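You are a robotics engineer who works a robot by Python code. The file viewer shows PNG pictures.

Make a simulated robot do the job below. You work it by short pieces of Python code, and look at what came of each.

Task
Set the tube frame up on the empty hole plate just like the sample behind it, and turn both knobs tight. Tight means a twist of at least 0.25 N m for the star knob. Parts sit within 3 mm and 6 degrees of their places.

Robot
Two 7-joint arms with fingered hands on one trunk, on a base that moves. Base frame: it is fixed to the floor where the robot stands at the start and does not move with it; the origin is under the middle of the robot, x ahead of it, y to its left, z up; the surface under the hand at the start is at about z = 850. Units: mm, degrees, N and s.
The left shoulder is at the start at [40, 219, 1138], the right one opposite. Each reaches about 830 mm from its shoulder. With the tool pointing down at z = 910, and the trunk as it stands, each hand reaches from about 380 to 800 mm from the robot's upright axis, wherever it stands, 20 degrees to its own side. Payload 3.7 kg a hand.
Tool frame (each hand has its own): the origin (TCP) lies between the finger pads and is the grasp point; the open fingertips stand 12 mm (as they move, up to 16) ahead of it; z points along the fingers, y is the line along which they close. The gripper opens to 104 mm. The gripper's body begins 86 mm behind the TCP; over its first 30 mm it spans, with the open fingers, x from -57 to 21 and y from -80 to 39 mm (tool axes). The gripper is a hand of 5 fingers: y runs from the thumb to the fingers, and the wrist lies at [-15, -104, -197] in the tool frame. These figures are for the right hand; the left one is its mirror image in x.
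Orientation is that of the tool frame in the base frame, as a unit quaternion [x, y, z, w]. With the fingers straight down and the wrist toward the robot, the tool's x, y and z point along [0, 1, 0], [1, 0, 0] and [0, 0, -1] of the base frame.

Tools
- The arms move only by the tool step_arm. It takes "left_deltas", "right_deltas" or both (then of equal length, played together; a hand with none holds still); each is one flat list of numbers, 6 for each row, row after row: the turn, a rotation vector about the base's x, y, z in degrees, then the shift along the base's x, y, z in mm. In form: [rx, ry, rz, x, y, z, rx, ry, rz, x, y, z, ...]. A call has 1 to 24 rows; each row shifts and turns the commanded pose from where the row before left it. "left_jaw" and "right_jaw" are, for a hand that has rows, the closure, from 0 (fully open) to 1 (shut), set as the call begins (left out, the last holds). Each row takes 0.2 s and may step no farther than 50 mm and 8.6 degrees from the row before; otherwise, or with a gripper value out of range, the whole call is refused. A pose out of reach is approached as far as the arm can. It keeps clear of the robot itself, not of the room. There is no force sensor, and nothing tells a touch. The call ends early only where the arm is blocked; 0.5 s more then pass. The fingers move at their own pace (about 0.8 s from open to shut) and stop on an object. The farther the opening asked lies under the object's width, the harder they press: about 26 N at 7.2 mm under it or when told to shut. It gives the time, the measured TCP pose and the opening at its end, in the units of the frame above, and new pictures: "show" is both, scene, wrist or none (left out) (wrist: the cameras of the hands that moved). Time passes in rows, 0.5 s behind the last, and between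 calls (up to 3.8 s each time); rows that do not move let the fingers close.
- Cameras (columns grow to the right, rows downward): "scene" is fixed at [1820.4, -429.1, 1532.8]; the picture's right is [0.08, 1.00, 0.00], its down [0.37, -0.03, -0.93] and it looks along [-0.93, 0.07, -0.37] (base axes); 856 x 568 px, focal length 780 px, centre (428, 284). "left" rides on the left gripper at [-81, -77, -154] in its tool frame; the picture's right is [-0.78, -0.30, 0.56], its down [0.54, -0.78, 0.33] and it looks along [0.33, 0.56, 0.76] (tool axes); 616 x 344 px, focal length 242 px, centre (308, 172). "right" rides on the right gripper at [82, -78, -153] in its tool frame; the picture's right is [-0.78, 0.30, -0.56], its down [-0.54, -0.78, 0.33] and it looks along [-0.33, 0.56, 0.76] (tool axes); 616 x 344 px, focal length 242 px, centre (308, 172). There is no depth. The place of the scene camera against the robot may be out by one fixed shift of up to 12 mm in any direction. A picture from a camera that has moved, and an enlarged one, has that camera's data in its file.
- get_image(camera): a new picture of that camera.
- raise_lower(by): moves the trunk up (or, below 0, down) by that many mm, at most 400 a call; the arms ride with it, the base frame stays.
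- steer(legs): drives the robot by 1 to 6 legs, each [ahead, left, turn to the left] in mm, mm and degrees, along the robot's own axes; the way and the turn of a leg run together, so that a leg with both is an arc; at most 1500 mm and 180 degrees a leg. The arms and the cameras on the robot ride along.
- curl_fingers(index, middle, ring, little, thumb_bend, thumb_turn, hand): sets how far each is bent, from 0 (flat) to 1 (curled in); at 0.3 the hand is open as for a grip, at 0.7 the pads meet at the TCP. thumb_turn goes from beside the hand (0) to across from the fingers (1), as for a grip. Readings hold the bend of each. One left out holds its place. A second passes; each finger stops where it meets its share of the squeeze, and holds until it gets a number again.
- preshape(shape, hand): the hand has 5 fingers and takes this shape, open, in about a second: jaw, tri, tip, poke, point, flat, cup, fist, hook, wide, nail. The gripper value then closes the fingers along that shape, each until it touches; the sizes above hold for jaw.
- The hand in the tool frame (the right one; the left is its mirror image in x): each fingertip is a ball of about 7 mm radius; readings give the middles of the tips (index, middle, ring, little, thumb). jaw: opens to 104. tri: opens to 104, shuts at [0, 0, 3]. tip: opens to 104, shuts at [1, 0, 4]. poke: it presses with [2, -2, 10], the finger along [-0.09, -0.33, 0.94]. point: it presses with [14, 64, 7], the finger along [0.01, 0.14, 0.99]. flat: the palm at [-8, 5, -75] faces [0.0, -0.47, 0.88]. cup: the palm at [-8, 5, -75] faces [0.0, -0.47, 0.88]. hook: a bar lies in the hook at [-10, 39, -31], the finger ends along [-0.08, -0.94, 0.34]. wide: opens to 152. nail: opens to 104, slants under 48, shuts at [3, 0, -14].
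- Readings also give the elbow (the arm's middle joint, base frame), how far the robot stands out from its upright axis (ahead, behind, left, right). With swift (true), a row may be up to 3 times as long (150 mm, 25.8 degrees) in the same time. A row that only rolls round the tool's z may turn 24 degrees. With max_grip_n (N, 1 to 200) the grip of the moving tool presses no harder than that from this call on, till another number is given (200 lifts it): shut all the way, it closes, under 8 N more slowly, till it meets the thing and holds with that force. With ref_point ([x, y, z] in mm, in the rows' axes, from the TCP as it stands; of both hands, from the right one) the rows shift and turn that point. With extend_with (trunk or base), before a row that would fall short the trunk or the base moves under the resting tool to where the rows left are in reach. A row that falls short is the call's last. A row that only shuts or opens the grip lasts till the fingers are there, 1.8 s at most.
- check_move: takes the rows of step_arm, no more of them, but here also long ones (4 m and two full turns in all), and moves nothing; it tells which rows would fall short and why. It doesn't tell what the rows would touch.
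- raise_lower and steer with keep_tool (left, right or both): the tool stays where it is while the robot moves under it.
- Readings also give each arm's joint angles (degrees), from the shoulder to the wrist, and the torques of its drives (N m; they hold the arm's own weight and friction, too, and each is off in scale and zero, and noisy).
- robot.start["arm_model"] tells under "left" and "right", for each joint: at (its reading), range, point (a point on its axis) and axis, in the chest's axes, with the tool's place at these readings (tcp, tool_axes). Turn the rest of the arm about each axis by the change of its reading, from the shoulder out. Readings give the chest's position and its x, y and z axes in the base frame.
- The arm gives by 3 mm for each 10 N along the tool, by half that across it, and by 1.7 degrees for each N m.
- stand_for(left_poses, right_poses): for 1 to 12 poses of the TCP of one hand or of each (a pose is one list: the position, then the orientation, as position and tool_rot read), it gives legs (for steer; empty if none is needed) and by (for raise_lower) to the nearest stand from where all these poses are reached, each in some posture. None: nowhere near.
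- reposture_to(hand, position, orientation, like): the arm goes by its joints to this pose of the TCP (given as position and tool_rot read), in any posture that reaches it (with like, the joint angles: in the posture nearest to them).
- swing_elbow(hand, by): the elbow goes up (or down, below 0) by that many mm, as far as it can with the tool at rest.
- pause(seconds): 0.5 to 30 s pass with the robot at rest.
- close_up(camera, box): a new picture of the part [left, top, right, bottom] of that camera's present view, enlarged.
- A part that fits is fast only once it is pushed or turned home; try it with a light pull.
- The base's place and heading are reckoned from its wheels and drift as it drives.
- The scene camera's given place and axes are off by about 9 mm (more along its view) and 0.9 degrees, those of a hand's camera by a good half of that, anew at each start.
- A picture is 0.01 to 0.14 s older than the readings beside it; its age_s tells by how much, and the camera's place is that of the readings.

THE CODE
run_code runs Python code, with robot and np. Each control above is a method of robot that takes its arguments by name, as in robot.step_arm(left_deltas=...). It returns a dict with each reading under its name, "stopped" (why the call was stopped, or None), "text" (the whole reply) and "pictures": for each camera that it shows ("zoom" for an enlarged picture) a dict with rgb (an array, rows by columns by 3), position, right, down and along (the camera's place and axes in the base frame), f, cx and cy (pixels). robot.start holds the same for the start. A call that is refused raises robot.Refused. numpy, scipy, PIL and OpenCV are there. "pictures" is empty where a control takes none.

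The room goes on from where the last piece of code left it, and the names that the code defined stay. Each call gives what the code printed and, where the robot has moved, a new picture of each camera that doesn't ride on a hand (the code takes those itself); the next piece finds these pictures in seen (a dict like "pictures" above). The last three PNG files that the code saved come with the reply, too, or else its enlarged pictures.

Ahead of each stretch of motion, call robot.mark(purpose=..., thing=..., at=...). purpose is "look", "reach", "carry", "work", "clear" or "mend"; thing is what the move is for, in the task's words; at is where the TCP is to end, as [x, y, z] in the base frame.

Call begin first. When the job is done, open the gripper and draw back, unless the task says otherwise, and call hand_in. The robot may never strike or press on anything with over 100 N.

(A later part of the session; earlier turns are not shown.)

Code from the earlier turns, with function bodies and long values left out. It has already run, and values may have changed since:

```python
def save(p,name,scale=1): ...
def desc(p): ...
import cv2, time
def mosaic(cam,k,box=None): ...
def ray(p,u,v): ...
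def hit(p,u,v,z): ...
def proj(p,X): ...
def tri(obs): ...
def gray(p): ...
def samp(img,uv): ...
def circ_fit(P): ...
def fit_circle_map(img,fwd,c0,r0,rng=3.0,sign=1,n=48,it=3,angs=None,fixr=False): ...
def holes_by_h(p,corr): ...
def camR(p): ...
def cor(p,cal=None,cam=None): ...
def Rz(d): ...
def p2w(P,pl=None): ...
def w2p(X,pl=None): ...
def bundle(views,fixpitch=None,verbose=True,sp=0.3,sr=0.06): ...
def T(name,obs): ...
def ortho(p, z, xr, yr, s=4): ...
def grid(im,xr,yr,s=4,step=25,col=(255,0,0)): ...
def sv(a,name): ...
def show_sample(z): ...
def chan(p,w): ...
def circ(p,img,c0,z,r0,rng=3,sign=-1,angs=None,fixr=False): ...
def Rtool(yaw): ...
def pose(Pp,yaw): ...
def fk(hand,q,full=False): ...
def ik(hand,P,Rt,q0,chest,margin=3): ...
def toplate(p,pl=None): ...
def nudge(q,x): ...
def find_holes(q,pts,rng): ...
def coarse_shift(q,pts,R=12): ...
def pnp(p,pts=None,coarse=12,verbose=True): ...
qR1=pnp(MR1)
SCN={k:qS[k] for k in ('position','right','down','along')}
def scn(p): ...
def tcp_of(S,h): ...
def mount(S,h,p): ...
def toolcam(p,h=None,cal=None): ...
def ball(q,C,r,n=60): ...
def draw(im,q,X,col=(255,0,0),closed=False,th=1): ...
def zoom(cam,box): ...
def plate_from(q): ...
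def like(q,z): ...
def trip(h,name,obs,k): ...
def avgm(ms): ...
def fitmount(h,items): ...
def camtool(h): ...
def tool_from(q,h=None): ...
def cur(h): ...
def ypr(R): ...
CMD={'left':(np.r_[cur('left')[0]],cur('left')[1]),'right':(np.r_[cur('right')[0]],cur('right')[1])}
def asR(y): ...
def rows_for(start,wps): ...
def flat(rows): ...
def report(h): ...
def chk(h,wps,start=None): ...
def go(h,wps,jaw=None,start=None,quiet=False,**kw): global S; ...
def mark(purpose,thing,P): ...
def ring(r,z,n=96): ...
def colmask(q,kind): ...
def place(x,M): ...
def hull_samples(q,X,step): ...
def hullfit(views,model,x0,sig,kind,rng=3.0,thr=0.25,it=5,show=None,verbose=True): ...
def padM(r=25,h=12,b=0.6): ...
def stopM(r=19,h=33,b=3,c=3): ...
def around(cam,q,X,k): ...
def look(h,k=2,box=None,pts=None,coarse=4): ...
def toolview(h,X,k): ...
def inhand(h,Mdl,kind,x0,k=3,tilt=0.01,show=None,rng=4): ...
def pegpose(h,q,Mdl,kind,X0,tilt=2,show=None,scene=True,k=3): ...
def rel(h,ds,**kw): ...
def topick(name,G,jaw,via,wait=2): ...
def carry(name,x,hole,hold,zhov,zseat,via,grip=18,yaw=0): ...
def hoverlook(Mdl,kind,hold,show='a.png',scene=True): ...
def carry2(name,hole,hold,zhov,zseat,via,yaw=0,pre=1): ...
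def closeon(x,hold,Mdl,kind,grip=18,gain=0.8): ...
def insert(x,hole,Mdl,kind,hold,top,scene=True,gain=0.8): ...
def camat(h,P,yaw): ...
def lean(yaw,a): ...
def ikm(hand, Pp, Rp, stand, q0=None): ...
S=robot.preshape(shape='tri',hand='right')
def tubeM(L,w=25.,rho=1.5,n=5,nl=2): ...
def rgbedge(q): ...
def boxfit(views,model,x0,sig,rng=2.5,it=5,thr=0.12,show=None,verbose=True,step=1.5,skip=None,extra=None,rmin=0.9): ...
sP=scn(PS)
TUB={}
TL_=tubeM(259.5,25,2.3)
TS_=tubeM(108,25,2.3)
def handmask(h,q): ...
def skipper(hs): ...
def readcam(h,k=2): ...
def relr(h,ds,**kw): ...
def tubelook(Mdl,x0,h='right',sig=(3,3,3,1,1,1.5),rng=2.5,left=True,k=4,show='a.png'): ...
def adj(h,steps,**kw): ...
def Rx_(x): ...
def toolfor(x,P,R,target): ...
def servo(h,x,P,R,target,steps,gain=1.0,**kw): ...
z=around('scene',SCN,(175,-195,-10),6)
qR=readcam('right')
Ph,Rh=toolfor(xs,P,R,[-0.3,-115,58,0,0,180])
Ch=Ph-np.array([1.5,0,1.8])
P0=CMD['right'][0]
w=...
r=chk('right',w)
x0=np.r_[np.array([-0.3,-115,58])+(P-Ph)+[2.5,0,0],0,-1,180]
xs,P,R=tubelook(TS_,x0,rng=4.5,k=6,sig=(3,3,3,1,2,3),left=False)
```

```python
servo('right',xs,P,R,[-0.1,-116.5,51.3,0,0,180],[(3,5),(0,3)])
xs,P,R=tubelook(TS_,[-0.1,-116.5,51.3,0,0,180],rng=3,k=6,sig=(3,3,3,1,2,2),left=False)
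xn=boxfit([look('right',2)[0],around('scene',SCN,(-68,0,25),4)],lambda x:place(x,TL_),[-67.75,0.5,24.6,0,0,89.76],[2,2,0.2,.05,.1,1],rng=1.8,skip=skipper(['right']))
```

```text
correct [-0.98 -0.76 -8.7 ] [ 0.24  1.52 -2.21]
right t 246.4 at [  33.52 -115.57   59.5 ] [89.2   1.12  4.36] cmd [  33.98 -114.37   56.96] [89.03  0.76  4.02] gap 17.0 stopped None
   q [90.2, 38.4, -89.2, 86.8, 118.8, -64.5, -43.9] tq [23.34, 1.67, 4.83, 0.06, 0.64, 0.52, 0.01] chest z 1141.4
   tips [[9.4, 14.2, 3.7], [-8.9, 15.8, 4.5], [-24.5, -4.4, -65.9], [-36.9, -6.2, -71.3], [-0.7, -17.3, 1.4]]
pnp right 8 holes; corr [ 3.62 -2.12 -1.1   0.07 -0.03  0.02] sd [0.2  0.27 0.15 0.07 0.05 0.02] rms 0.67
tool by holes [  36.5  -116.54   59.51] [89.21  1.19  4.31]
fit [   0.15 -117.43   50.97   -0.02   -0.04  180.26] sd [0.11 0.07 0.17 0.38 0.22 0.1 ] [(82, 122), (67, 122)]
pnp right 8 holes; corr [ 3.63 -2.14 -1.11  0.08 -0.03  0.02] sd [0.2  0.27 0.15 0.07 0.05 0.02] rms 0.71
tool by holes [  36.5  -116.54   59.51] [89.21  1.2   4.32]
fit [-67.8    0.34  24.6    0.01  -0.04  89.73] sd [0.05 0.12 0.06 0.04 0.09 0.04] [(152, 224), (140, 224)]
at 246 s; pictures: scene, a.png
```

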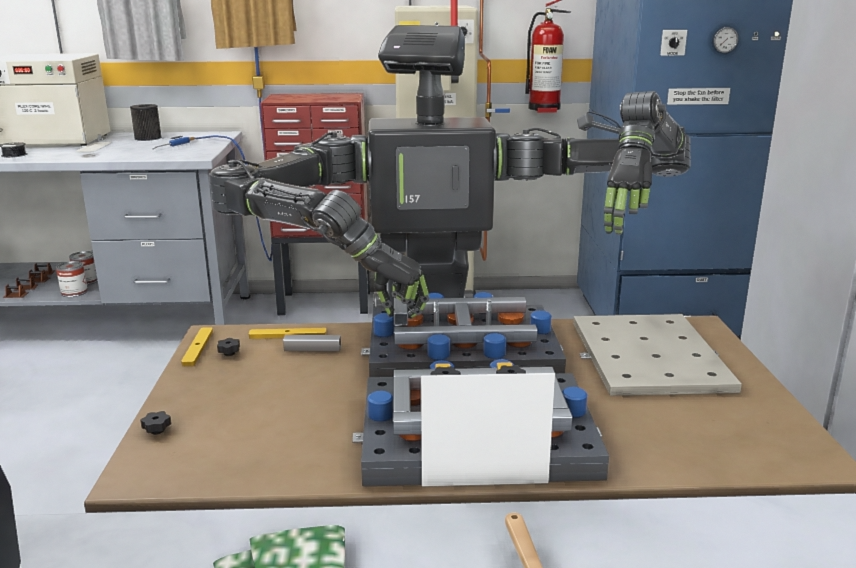

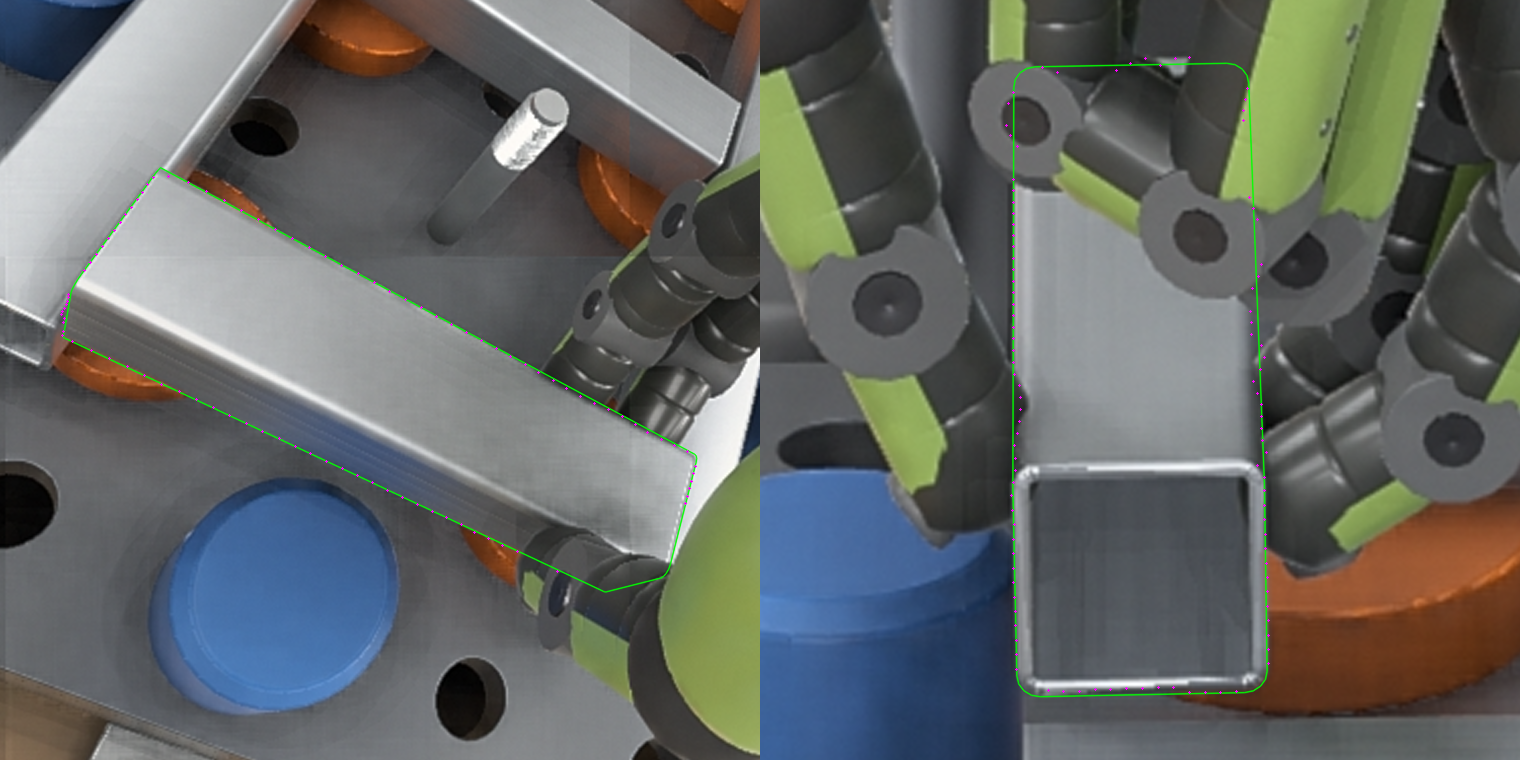

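```python
adj('right',[((-0.2,0.5,-10),(0,0,0),3.6)])
xs,P,R=tubelook(TS_,[0,-117,41.2,0,0,180],rng=2.5,k=6,sig=(3,3,3,1,2,2),left=False)
assert xs[2]<43.2 and abs(xs[4])<2 and abs(xs[0])<1.6
servo('right',xs,P,R,[-0.1,-117.2,24.2,0,0,180],[(3,5),(0,3)])
xs,P,R=tubelook(TS_,[0,-117.2,24.6,0,0,180],rng=2.0,k=6,sig=(3,3,3,1,2,2),left=False)
```

```text
right t 247.3 at [  33.83 -116.16   49.3 ] [89.2   1.12  4.36] cmd [  33.78 -113.87   46.96] [89.03  0.76  4.02] gap 17.0 stopped None
   q [89.0, 38.4, -89.3, 86.8, 118.2, -63.7, -44.4] tq [23.53, 1.14, 4.82, -0.1, 0.64, 0.55, -0.03] chest z 1141.4
   tips [[9.4, 14.2, 3.7], [-8.9, 15.8, 4.5], [-24.5, -4.4, -65.9], [-36.9, -6.2, -71.3], [-0.9, -17.3, 2.2]]
pnp right 7 holes; corr [ 3.73 -1.45 -1.05  0.05 -0.24  0.07] sd [0.2  0.24 0.15 0.07 0.04 0.02] rms 0.6
tool by holes [  36.24 -116.54   48.72] [89.2   1.1   4.38]
fit [  -0.27 -117.29   39.69    0.25    1.46  180.06] sd [0.11 0.07 0.15 0.41 0.18 0.1 ] [(89, 122), (73, 122)]
correct [ -0.07   0.1  -14.56] [-0.25 -1.46 -0.06]
right t 248.4 at [  32.66 -113.49   34.1 ] [88.85  0.57  2.75] cmd [  33.71 -113.77   32.39] [88.97  0.52  2.56] gap 17.0 stopped None
   q [87.8, 38.9, -90.1, 88.7, 115.4, -61.1, -43.8] tq [23.22, 1.69, 4.86, -0.08, 0.61, 0.56, 0.0] chest z 1141.4
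   tips [[9.4, 14.2, 3.7], [-8.9, 15.8, 4.5], [-24.5, -4.4, -65.9], [-36.9, -6.2, -71.3], [-0.9, -17.3, 2.2]]
pnp right 5 holes; corr [ 2.98 -0.9  -0.93  0.04  0.08 -0.06] sd [0.45 0.33 0.15 0.1  0.12 0.03] rms 0.47
tool by holes [  35.32 -115.41   33.57] [88.96  0.53  2.81]
fit [  -1.3  -116.03   24.83   -0.24   -0.49  179.11] sd [0.11 0.07 0.18 0.41 0.27 0.12] [(78, 122), (51, 122)]
at 248 s; pictures: scene, a.png
```

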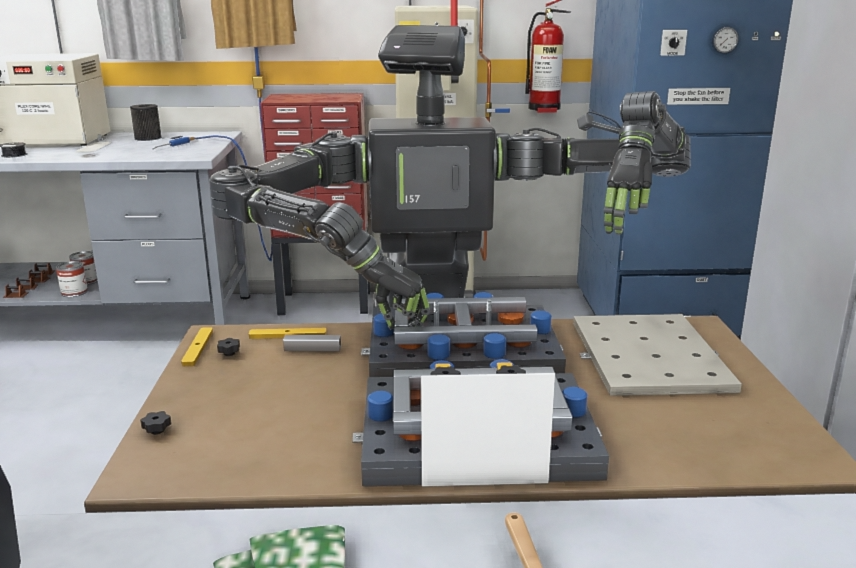

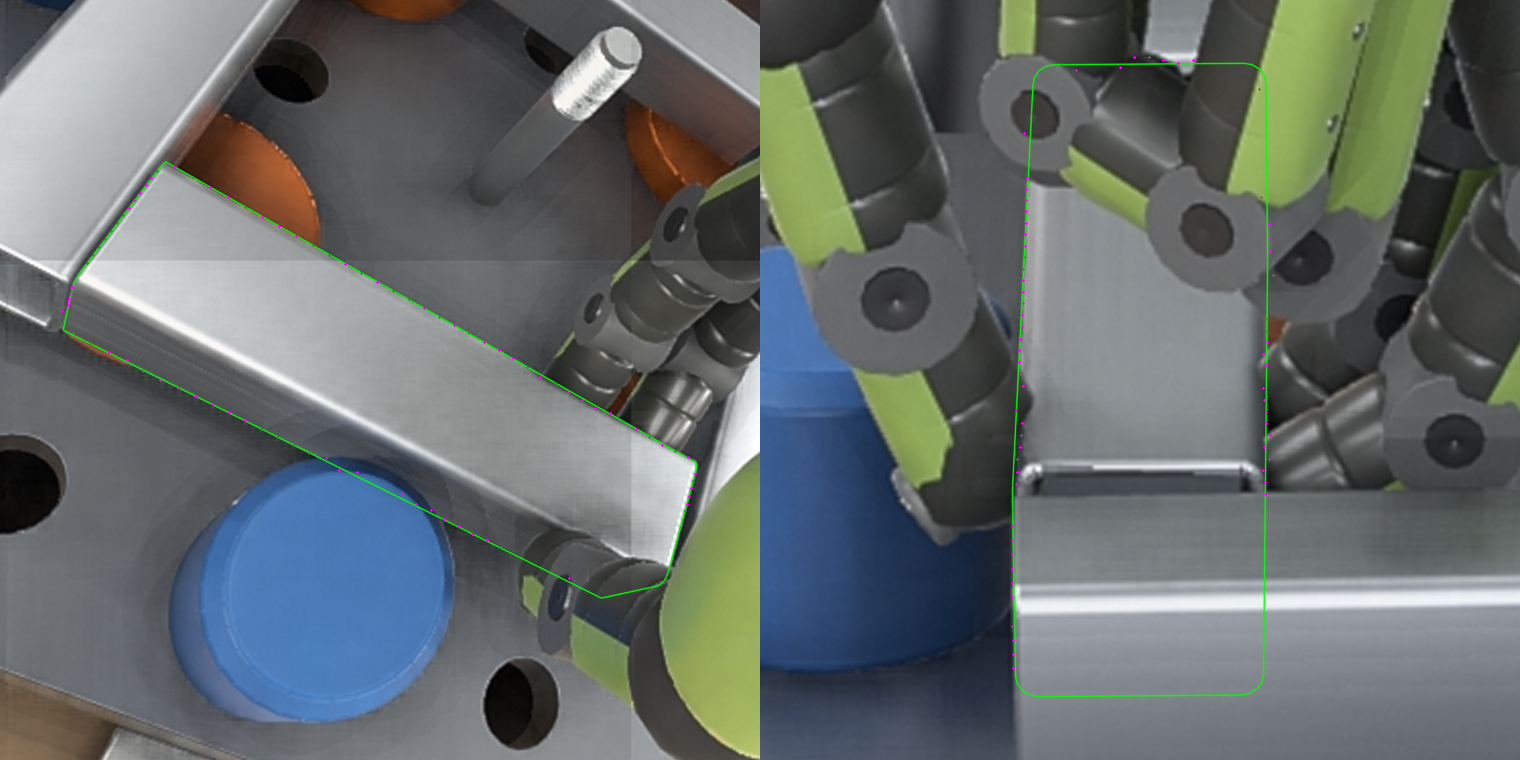

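```python
adj('right',[((0.9,-1.2,-0.3),(0,0.3,0.7),1)])
xs,P,R=tubelook(TS_,[-0.4,-117.2,24.6,0,0,180],rng=2.0,k=6,sig=(3,3,3,1,2,2),left=False)
def barM(L=150,w=24,t=10,rho=3):
    a=np.linspace(0,np.pi/2,6); cs=np.array([[sx*(L/2-rho+rho*np.cos(u)),sy*(w/2-rho+rho*np.sin(u))] for sx,sy in ((1,1),(-1,1),(-1,-1),(1,-1)) for u in a])
    return np.vstack([np.c_[cs,np.full(len(cs),z)] for z in (0,-t)])
BAR={}
for n,x0 in {'b1':(-87,-345,-32,0,0,91),'b2':(-36,-516,-32,0,0,-0.5)}.items():
    BAR[n]=hullfit([sP,qR1],lambda x:place(x,barM(*x[6:9])),[*x0,150,24,10],[4,4,2,.01,.01,2,2,1,1],'yellow',rng=4,it=6,thr=0.15,show='b.png' if n=='b1' else 'c.png')
```

```text
right t 248.9 at [  33.52 -115.77   35.5 ] [89.31  0.55  2.75] cmd [  34.61 -114.97   32.09] [89.67  0.48  2.86] gap 17.0 stopped None
   q [87.8, 38.8, -89.9, 88.2, 115.8, -61.7, -44.5] tq [22.58, 0.87, 4.88, -0.12, 0.62, 0.45, -0.1] chest z 1141.4
   tips [[9.4, 14.2, 3.7], [-8.9, 15.8, 4.5], [-24.5, -4.4, -65.9], [-36.9, -6.2, -71.3], [-0.9, -17.3, 2.2]]
pnp right 5 holes; corr [ 3.47 -1.34 -0.9  -0.07  0.01  0.07] sd [0.45 0.34 0.15 0.1  0.12 0.03] rms 0.58
tool by holes [  36.15 -116.51   34.44] [89.41  0.48  2.92]
fit [  -0.5  -117.23   25.27   -0.11   -0.87  179.59] sd [0.1  0.07 0.19 0.39 0.29 0.11] [(87, 124), (51, 124)]
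fit [ -86.03 -346.98  -31.92   -0.     -0.     90.54  153.93   24.8     9.94] sd [0.02 0.05 0.03 0.01 0.01 0.02 0.09 0.03 0.06] [(155, 231, 0.05), (237, 269, 0.07)]
fit [ -35.87 -516.53  -32.03    0.      0.     -0.69  151.22   24.1    11.42] sd [0.15 0.04 0.09 0.01 0.01 0.03 0.31 0.08 0.17] [(76, 146, 0.26), (178, 252, 0.1)]
at 249 s; pictures: scene, a.png, b.png, c.png
```

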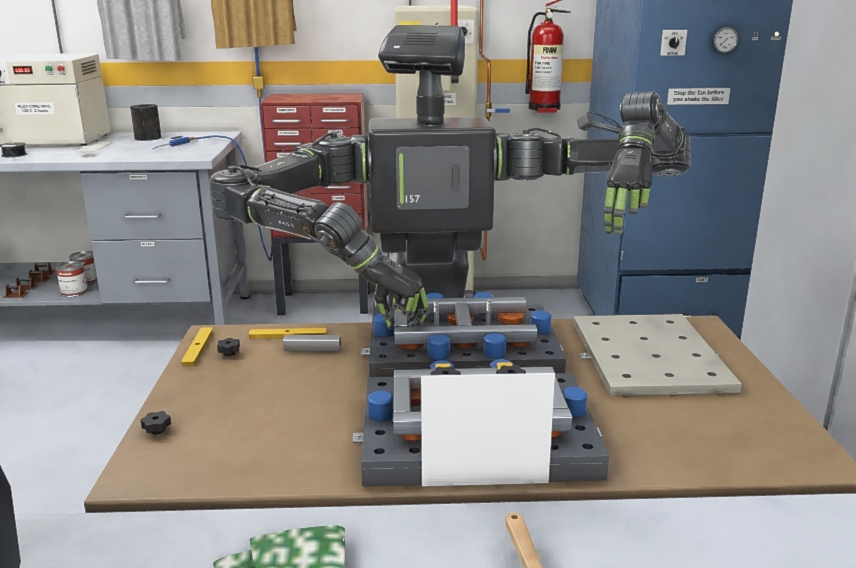

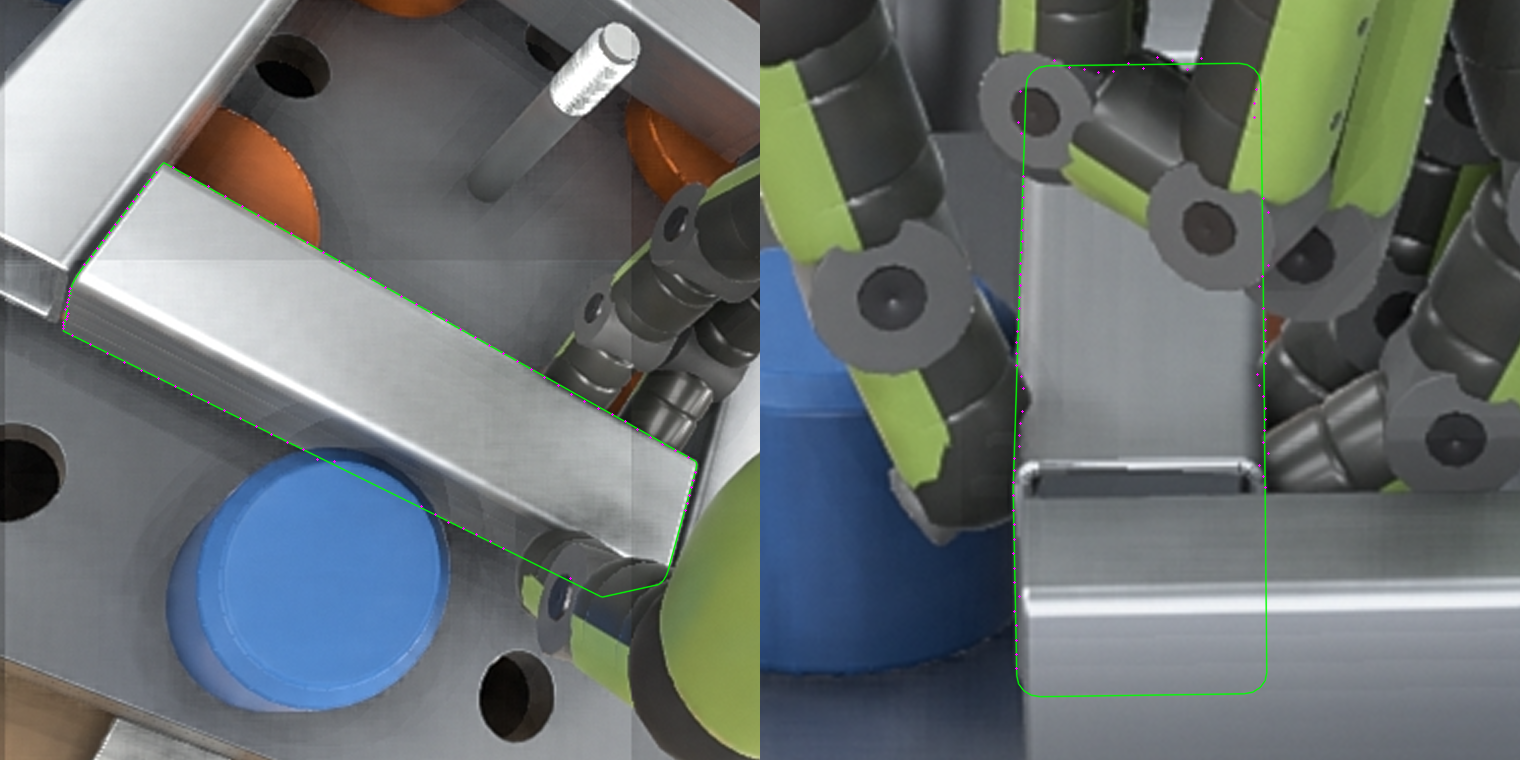

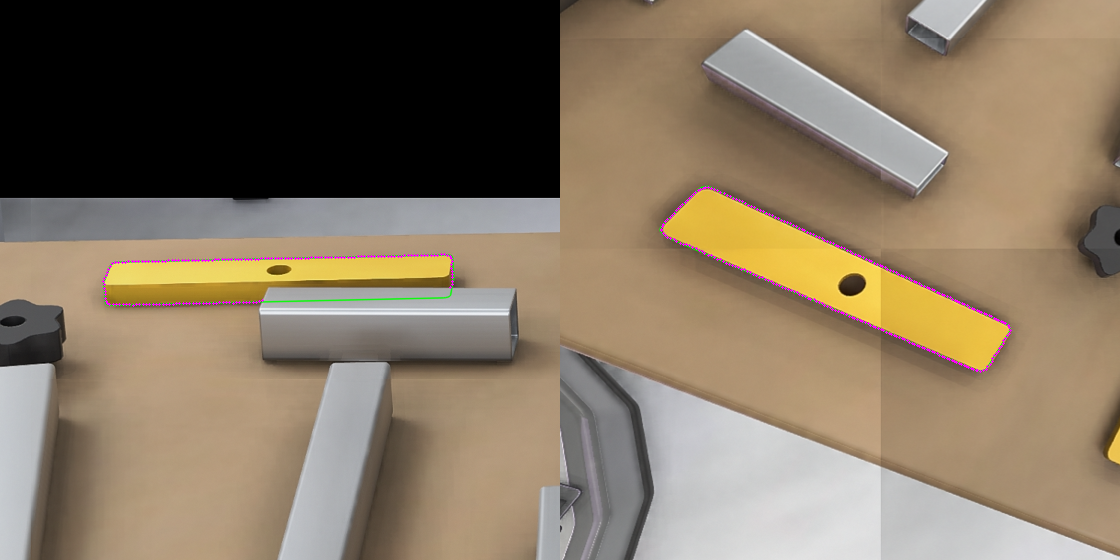

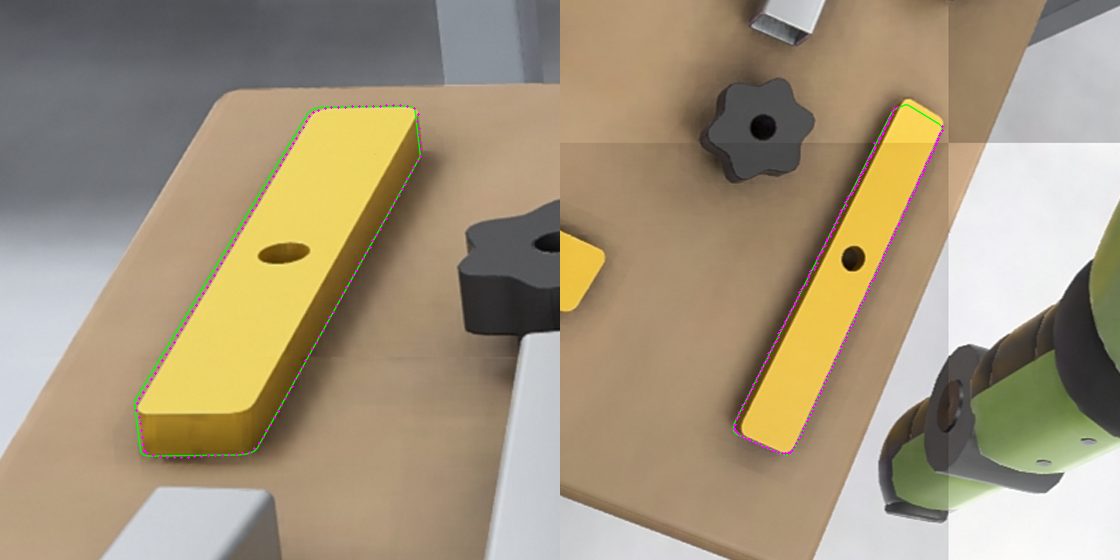

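```python
adj('right',[((0,0,-1.4),(0,0,0),2)],quiet=True)
P0,Rr=CMD['right']
BARM=barM(154,24.8,10)
G2=np.array([-39.5,-516.5,-31.2]); yb=-0.7+90
C=G2-np.array([1.0,-1.0,2.0])
w=['w','w',(P0+[0,0,22],None,22),(P0+[-3,-14,56],90,40),(C+[10,50,95],yb,49),(C+[0,0,60],yb,40),(C+[0,0,36],yb,14)]
r=chk('right',w); assert 'every row is in reach' in r['text']
mark('reach','clamp bar 1',G2)
go('right',w,jaw=0.66)
c=TUB['s3']; u=Rz(c[5])[:,0]; G3=np.r_[(c[:3]+32*u)[:2],-22.3]; y3=c[5]-90; print(G3,y3)
C3=G3-np.array([-1.2,0.8,0.5])
wl=[((-35,60,170),-14,48),((-24,-190,115),y3,48),(C3+[0,12,85],y3,46),(C3+[0,0,45],y3,42),(C3+[0,0,14],y3,31),(C3,y3,7)]
r=chk('left',wl)
```

```text
16 rows: every row is in reach
right fingertips at the last pose, as now bent (base frame): [[389.0, -787.0, 894.0], [407.0, -787.0, 894.0], [423.0, -808.0, 964.0], [435.0, -810.0, 969.0], [398.0, -821.0, 895.0]]
right t 254.7 at [ -40.11 -515.32    4.9 ] [89.43  0.23  0.12] cmd [ -40.5 -515.5    2.8] [89.3  0.   0. ] gap 35.9 stopped None
   q [77.6, 77.8, -83.2, 69.7, 126.3, -88.8, -98.2] tq [13.58, 4.15, 4.13, -0.21, 0.71, 0.01, -0.02] chest z 1142.9
   tips [[8.5, 24.7, 4.0], [-8.8, 25.4, 4.3], [-25.5, -6.7, -55.4], [-37.0, -9.2, -62.5], [0.0, -25.7, 3.3]]
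[ -19.98 -258.91  -22.3 ] -3.005098903129422
17 rows: every row is in reach
left fingertips at the last pose, as now bent (base frame): [[454.0, -557.0, 866.0], [455.0, -539.0, 866.0], [419.0, -519.0, 926.0], [419.0, -508.0, 932.0], [392.0, -542.0, 867.0]]
at 255 s; pictures: scene
```

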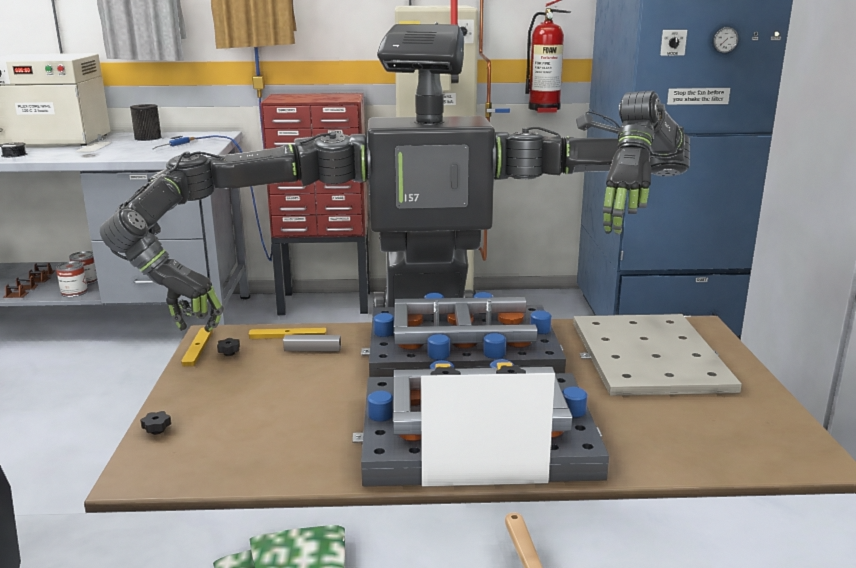

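```python
mark('reach','short tube 3',G3)
go('left',wl,jaw=0.57,max_grip_n=200)
q=readcam('left'); P,R=tool_from(q); print(P,ypr(R)); save(q,'a.png')
z=around('scene',SCN,(-20,-270,-10),6); im=np.ascontiguousarray(z['rgb']).copy()
for t in S['left_fingertips']: draw(im,z,ball(z,P+R@np.array(t),7))
sv(im,'b.png')
xs=boxfit([q],lambda x:place(x,TS_),TUB['s3'][:6],[3,3,1,.05,.05,.5],rng=3,skip=skipper(['left']))
print('hand by tube',P+TUB['s3'][:3]-xs[:3])
```

```text
left t 259.1 at [ -23.57 -259.3   -22.9 ] [-3.05 -0.08 -0.08] cmd [ -18.78 -259.71  -22.8 ] [-3.01  0.    0.  ] gap 44.2 stopped None
   q [79.2, -19.6, -93.2, 74.8, 42.9, -88.1, 91.6] tq [12.7, -1.13, 6.99, 0.31, -0.52, -0.37, 0.04] chest z 1139.5
   tips [[-9.2, 30.1, 3.4], [9.4, 29.9, 4.2], [25.5, -6.3, -55.5], [36.0, -8.2, -62.6], [-0.2, -30.6, 2.6]]
[ -21.98 -259.82  -21.64] [-2.86 -0.05 -0.02]
fit [ -21.02 -290.17  -29.26   -0.      0.     87.09] sd [0.36 0.11 0.65 0.05 0.05 0.2 ] [(59, 124)]
hand by tube [ -22.62 -260.52  -21.77]
at 259 s; pictures: scene, a.png, b.png
```

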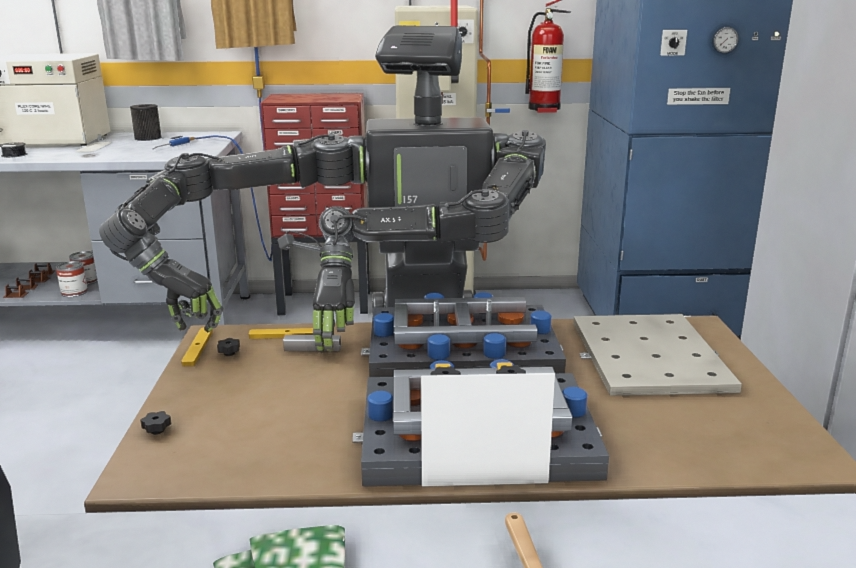

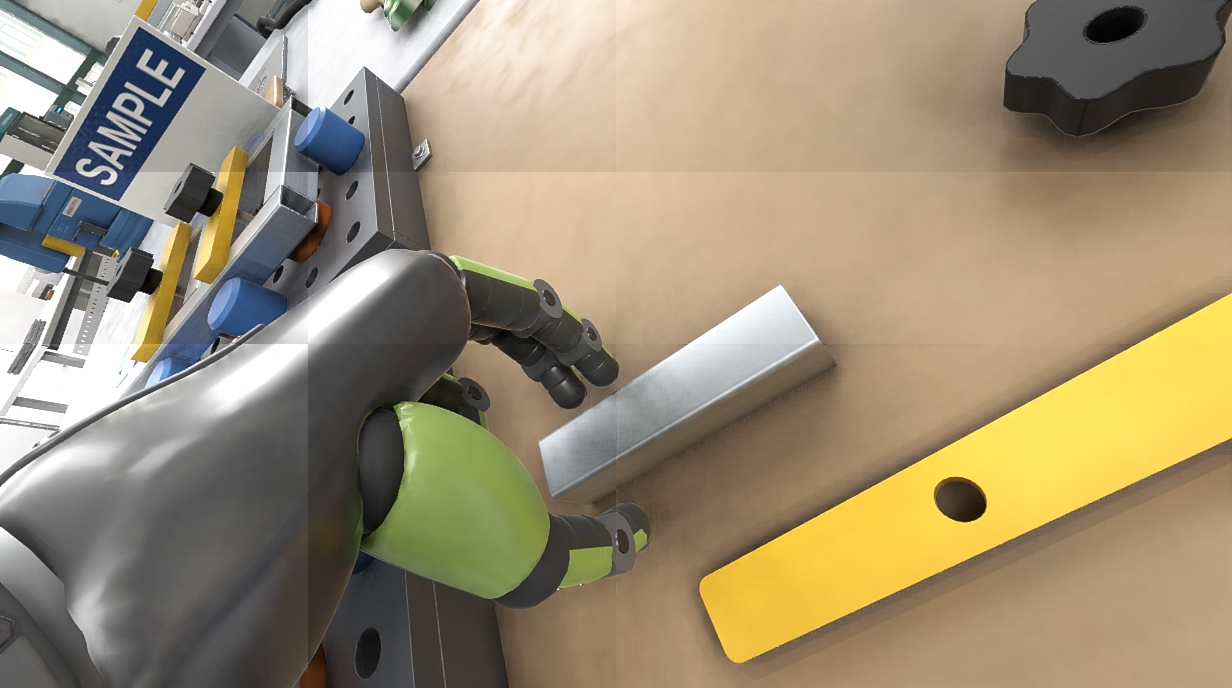

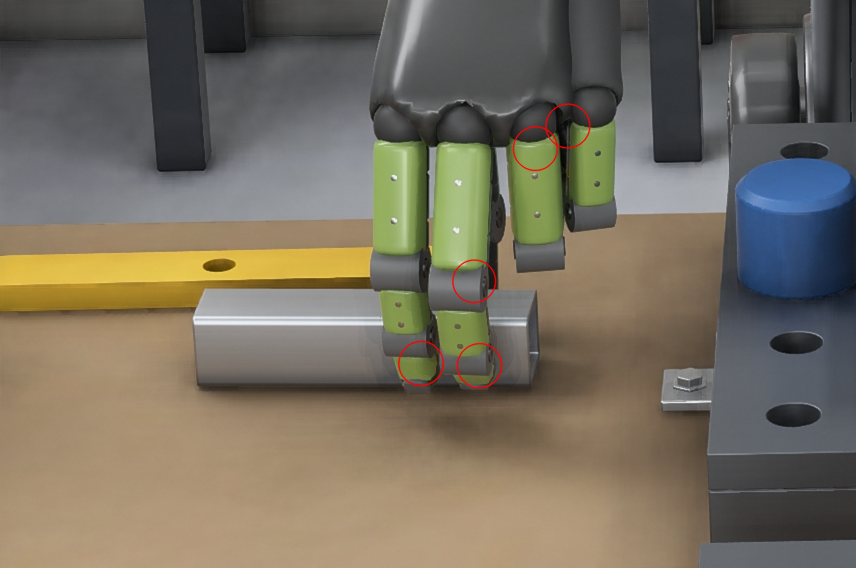

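```python
rel('left',[((2,1.8,-0.5),5)]+['w']*8,jaw=1)
assert 12<S['left_finger_gap']<26
P0=CMD['left'][0]
mark('carry','short tube 3',(32,117.5,31))
go('left',[(P0+[0,0,10],None,5),(P0+[0,2,48],None,20)])
q=readcam('left'); P,R=tool_from(q); print(P,ypr(R))
x0=TUB['s3'][:6]+[0,2,47,1,0,0]
xs=boxfit([q,around('scene',SCN,x0[:3],6)],lambda x:place(x,TS_),x0,[3,3,4,4,1,3],rng=4.5,it=7,show='a.png',skip=skipper(['left']))
```

```text
left t 261.3 at [ -20.07 -259.01  -21.7 ] [-2.97 -0.16  0.  ] cmd [ -16.78 -257.91  -23.3 ] [-3.01  0.    0.  ] gap 13.3 stopped None
   q [79.1, -19.4, -93.2, 74.5, 42.9, -87.7, 91.2] tq [12.36, -1.45, 6.9, 0.4, -0.5, -0.37, -0.01] chest z 1139.5
   tips [[-8.7, 14.1, 5.8], [8.4, 14.9, 4.6], [24.8, -5.6, -62.7], [35.9, -7.8, -68.4], [1.4, -19.3, 3.1]]
left t 262.6 at [ -18.02 -257.16   23.9 ] [-3.05 -0.08  0.08] cmd [ -16.78 -255.91   24.7 ] [-3.01  0.    0.  ] gap 13.3 stopped None
   q [83.2, -18.9, -88.0, 76.4, 45.7, -92.0, 88.7] tq [12.44, -1.23, 7.23, -0.14, -0.68, -0.14, 0.02] chest z 1139.5
   tips [[-8.7, 14.1, 5.8], [8.4, 14.9, 4.6], [25.3, -5.2, -65.5], [37.0, -6.1, -69.9], [1.4, -19.3, 3.1]]
[ -17.92 -257.24   25.3 ] [-2.86  0.01  0.01]
fit [ -21.23 -287.33   16.39    3.03   -0.52   85.12] sd [0.08 0.08 0.08 0.14 0.49 0.15] [(51, 124), (106, 124)]
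at 263 s; pictures: scene, a.png
```

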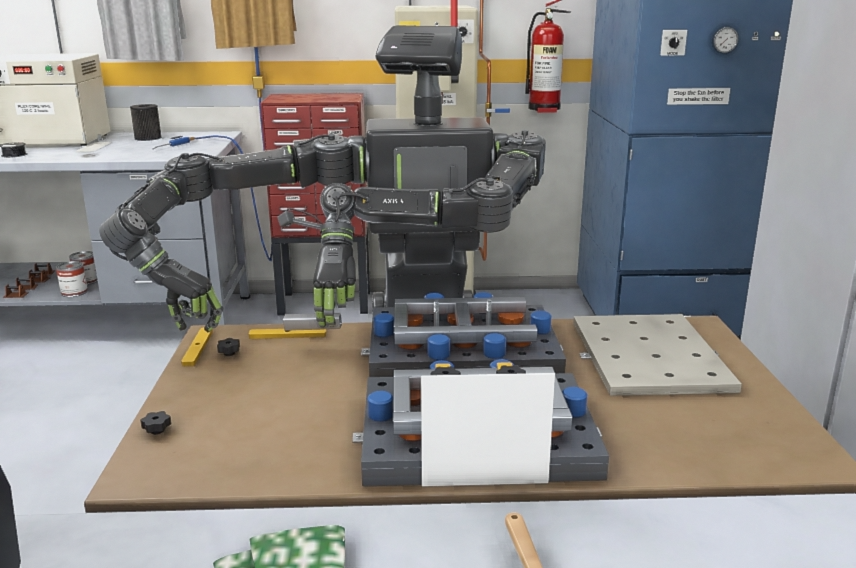

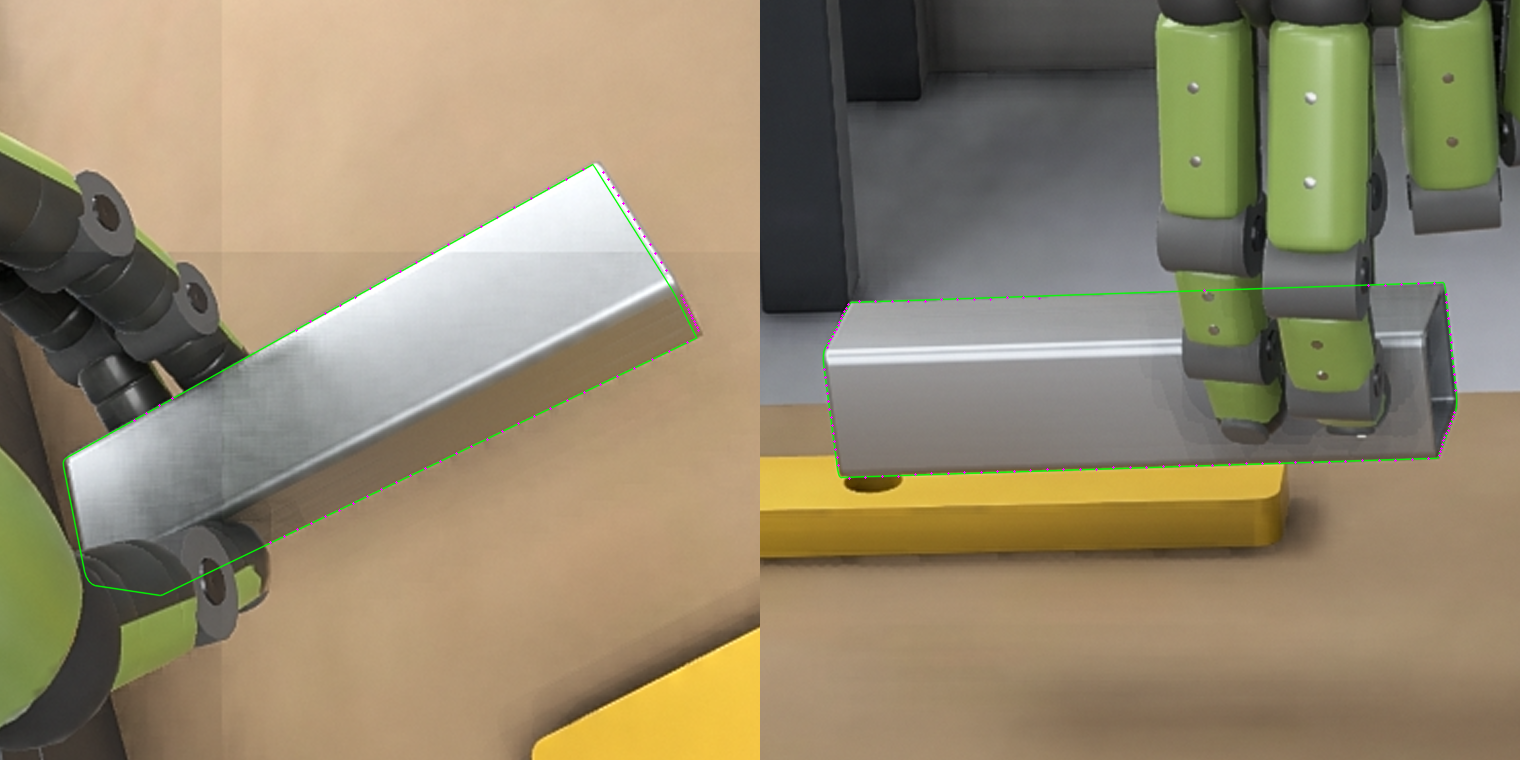

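```python
Ph,Rh=toolfor(xs,P,R,[0.4,116,58,0,0,0]); print(Ph,ypr(Rh))
Ch=Ph-np.array([-1.0,0.3,0.7]); P0=CMD['left'][0]
w=[(P0+[2,14,50],-8,28),((-8,-195,110),-20,36),((28,85,114),-80,42),(Ch+[0,-4,26],Rh,26),(Ch+[0,0,8],Rh,18),(Ch,Rh,8)]
r=chk('left',w); assert 'every row is in reach' in r['text']
go('left',w)
P,R=cur('left')
x0=np.r_[np.array([0.4,116,58])+(P-Ph)+[1.5,0,0],0,0,0]
xs,P,R=tubelook(TS_,x0,h='left',rng=4.5,k=6,sig=(3,3,3,1,2,3),left=False)
```

```text
[ 31.09 115.22  65.28] [-87.98   0.28   3.06]
17 rows: every row is in reach
left fingertips at the last pose, as now bent (base frame): [[475.0, -186.0, 953.0], [493.0, -186.0, 953.0], [513.0, -167.0, 1021.0], [525.0, -166.0, 1025.0], [485.0, -153.0, 954.0]]
left t 266.3 at [ 29.89 116.02  64.4 ] [-88.05   0.59   3.11] cmd [ 32.09 114.92  64.58] [-87.98   0.28   3.06] gap 13.1 stopped None
   q [79.2, 43.1, -70.5, 85.7, 110.3, -79.1, -48.5] tq [14.73, 1.78, 7.89, 0.3, 0.94, 0.24, 0.11] chest z 1140.6
   tips [[-8.7, 14.1, 5.8], [9.7, 14.8, 2.8], [24.8, -4.0, -65.2], [37.0, -6.1, -69.9], [0.4, -19.4, 3.2]]
pnp left 8 holes; corr [ 3.05  1.46 -1.26 -0.01 -0.09  0.15] sd [0.2  0.28 0.17 0.08 0.05 0.01] rms 0.44
tool by holes [ 32.18 116.06  64.34] [-88.03   0.41   3.02]
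fit [  0.69 116.53  55.94   0.31  -2.21   0.95] sd [0.14 0.06 0.13 0.48 0.18 0.1 ] [(69, 124), (61, 124)]
at 266 s; pictures: scene, a.png
```

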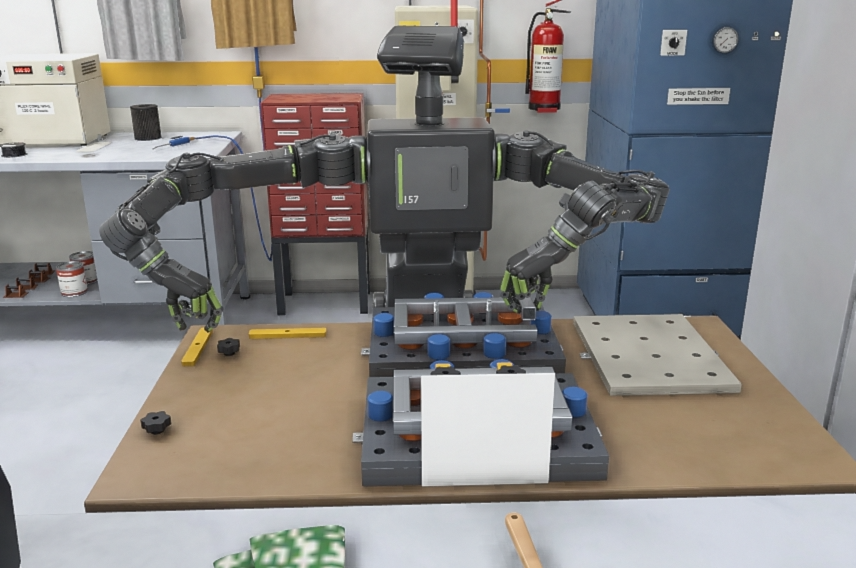

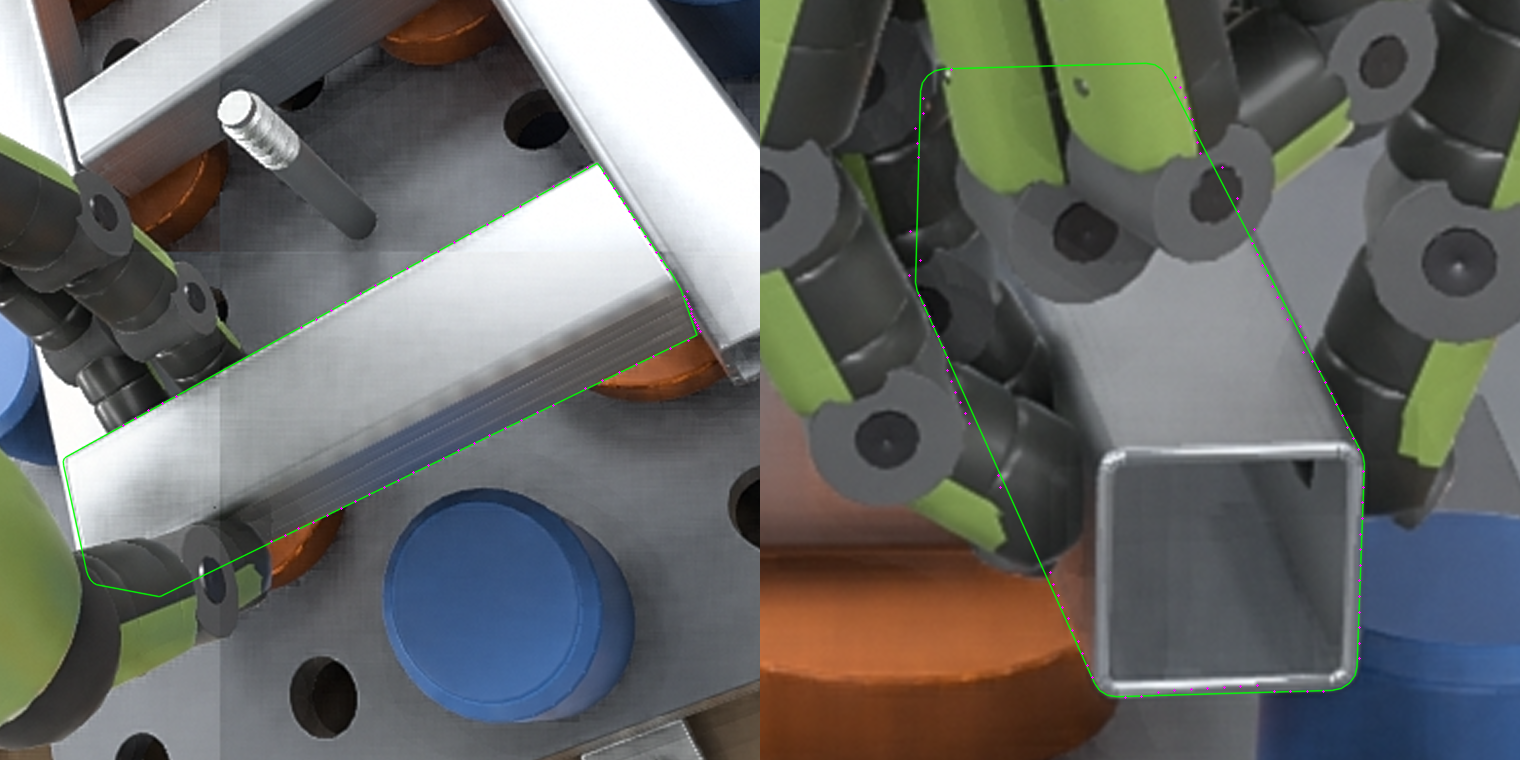

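```python
servo('left',xs,P,R,[0.4,116.7,51.3,0,0,0],[(2,4),(0,3)])
xs,P,R=tubelook(TS_,[0.4,116.7,51.3,0,0,0],h='left',rng=3,k=6,sig=(3,3,3,1,2,2),left=False)
```

```text
correct [-0.   -0.31 -5.86] [-0.29  2.22 -0.95]
left t 267.3 at [ 29.02 114.89  59.2 ] [-88.97   0.11   5.28] cmd [ 32.09 114.61  58.72] [-88.94   0.06   5.27] gap 13.1 stopped None
   q [78.8, 41.8, -70.6, 83.0, 111.6, -80.8, -49.8] tq [14.4, 0.71, 7.87, -0.23, 0.93, 0.11, 0.04] chest z 1140.6
   tips [[-8.7, 14.1, 5.8], [9.7, 14.8, 2.8], [24.8, -4.0, -65.2], [37.0, -6.1, -69.9], [0.4, -19.4, 3.2]]
pnp left 9 holes; corr [ 2.35  1.22  0.87 -0.1  -0.11  0.05] sd [0.18 0.13 0.13 0.04 0.04 0.01] rms 0.41
tool by holes [ 32.12 115.7   59.52] [-88.82   0.13   5.17]
fit [  0.55 115.98  51.19   0.59  -2.26   0.89] sd [0.14 0.06 0.13 0.51 0.19 0.1 ] [(68, 124), (61, 124)]
at 267 s; pictures: scene, a.png
```

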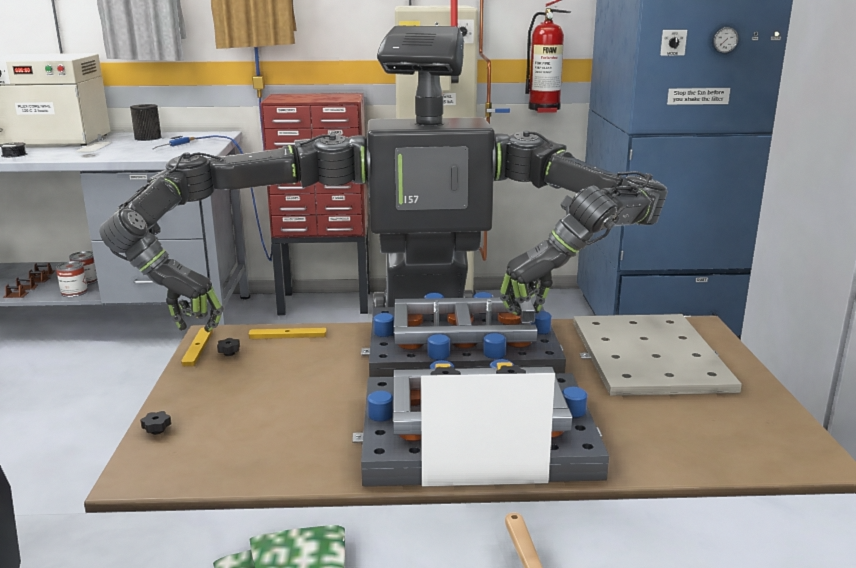

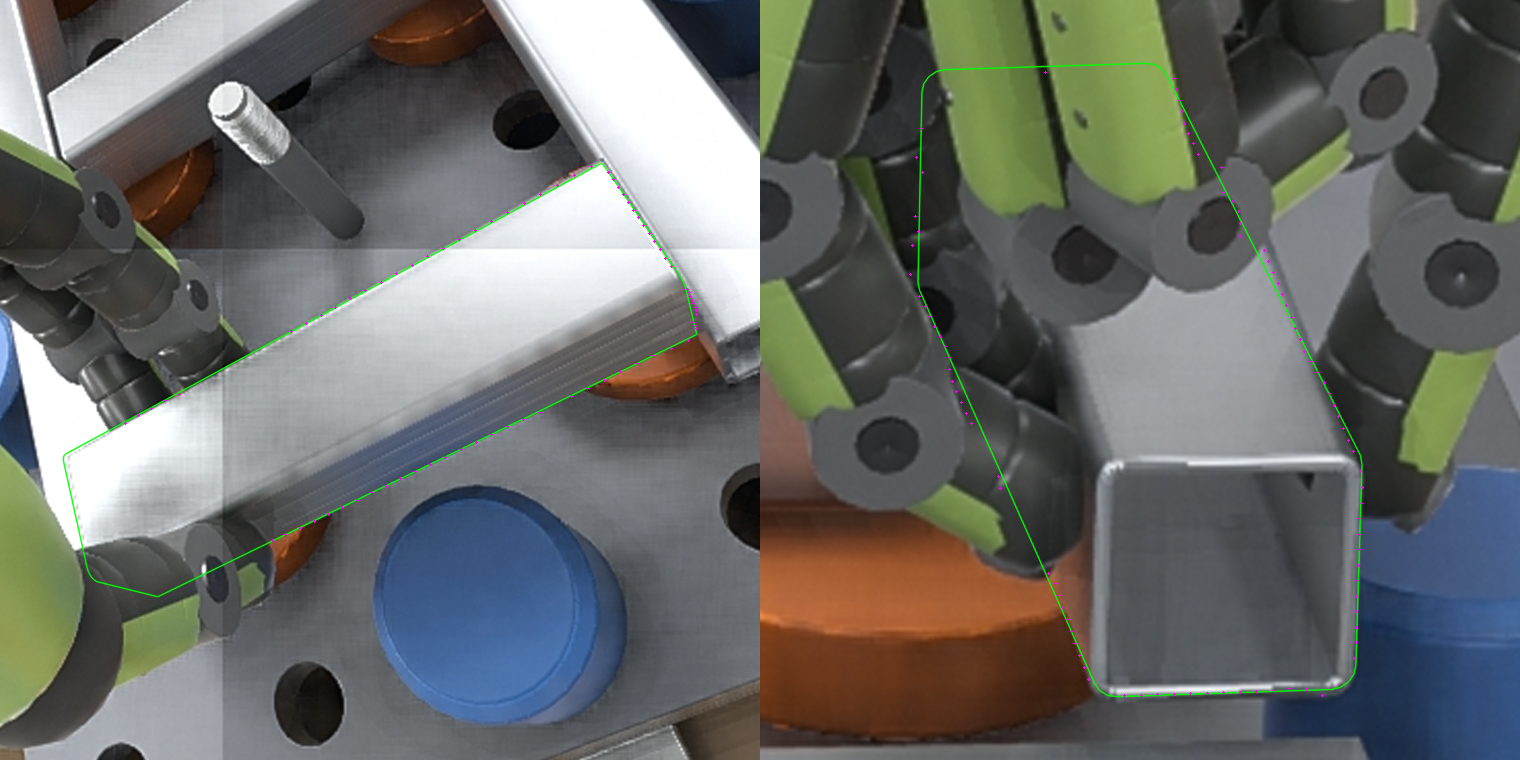

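```python
qh,P,R=look('left',3,[150,0,616,344])
zs=around('scene',SCN,(10,117,51),6)
N=len(TS_)//2
def extra(q,X):
    if q['cam']=='scene':
        e=N if X[N:,0].mean()>X[:N,0].mean() else 0
        return [(e+4,e+9),(e+5,e+10),(e+0,e+15),(e+14,e+19)]
    return []
def skip2(vi,q,P3,E):
    m=skipper(['left','right'])(vi,q,P3,E)
    if q['cam']=='scene': m=m|((P3[:,0]<50)&((P3[:,1]<P3[:,1].mean())|(P3[:,0]<0)))
    return m
xs=boxfit([qh,zs],lambda x:place(x,TS_),[0.5,116.3,51.3,0,0,0],(3,3,3,1,2,2),rng=2.5,it=6,show='a.png',skip=skip2,extra=extra)
qr=toplate(cor(dict(robot.get_image(camera='right')['pictures']['right'],cam='right')))
zr=around('right',qr,(0,117,45),6); im=np.ascontiguousarray(zr['rgb']).copy(); sv(cv2.resize(im,None,fx=2,fy=2,interpolation=cv2.INTER_CUBIC),'b.png')
```

```text
pnp left 8 holes; corr [ 2.34  1.21  0.87 -0.1  -0.12  0.05] sd [0.18 0.13 0.13 0.04 0.04 0.01] rms 0.27
tool by holes [ 32.11 115.7   59.52] [-88.83   0.13   5.17]
fit [  0.44 116.4   51.91   0.13  -0.52   0.33] sd [0.14 0.12 0.27 0.46 0.33 0.15] [(61, 124), (69, 176)]
at 267 s; pictures: a.png, b.png
```

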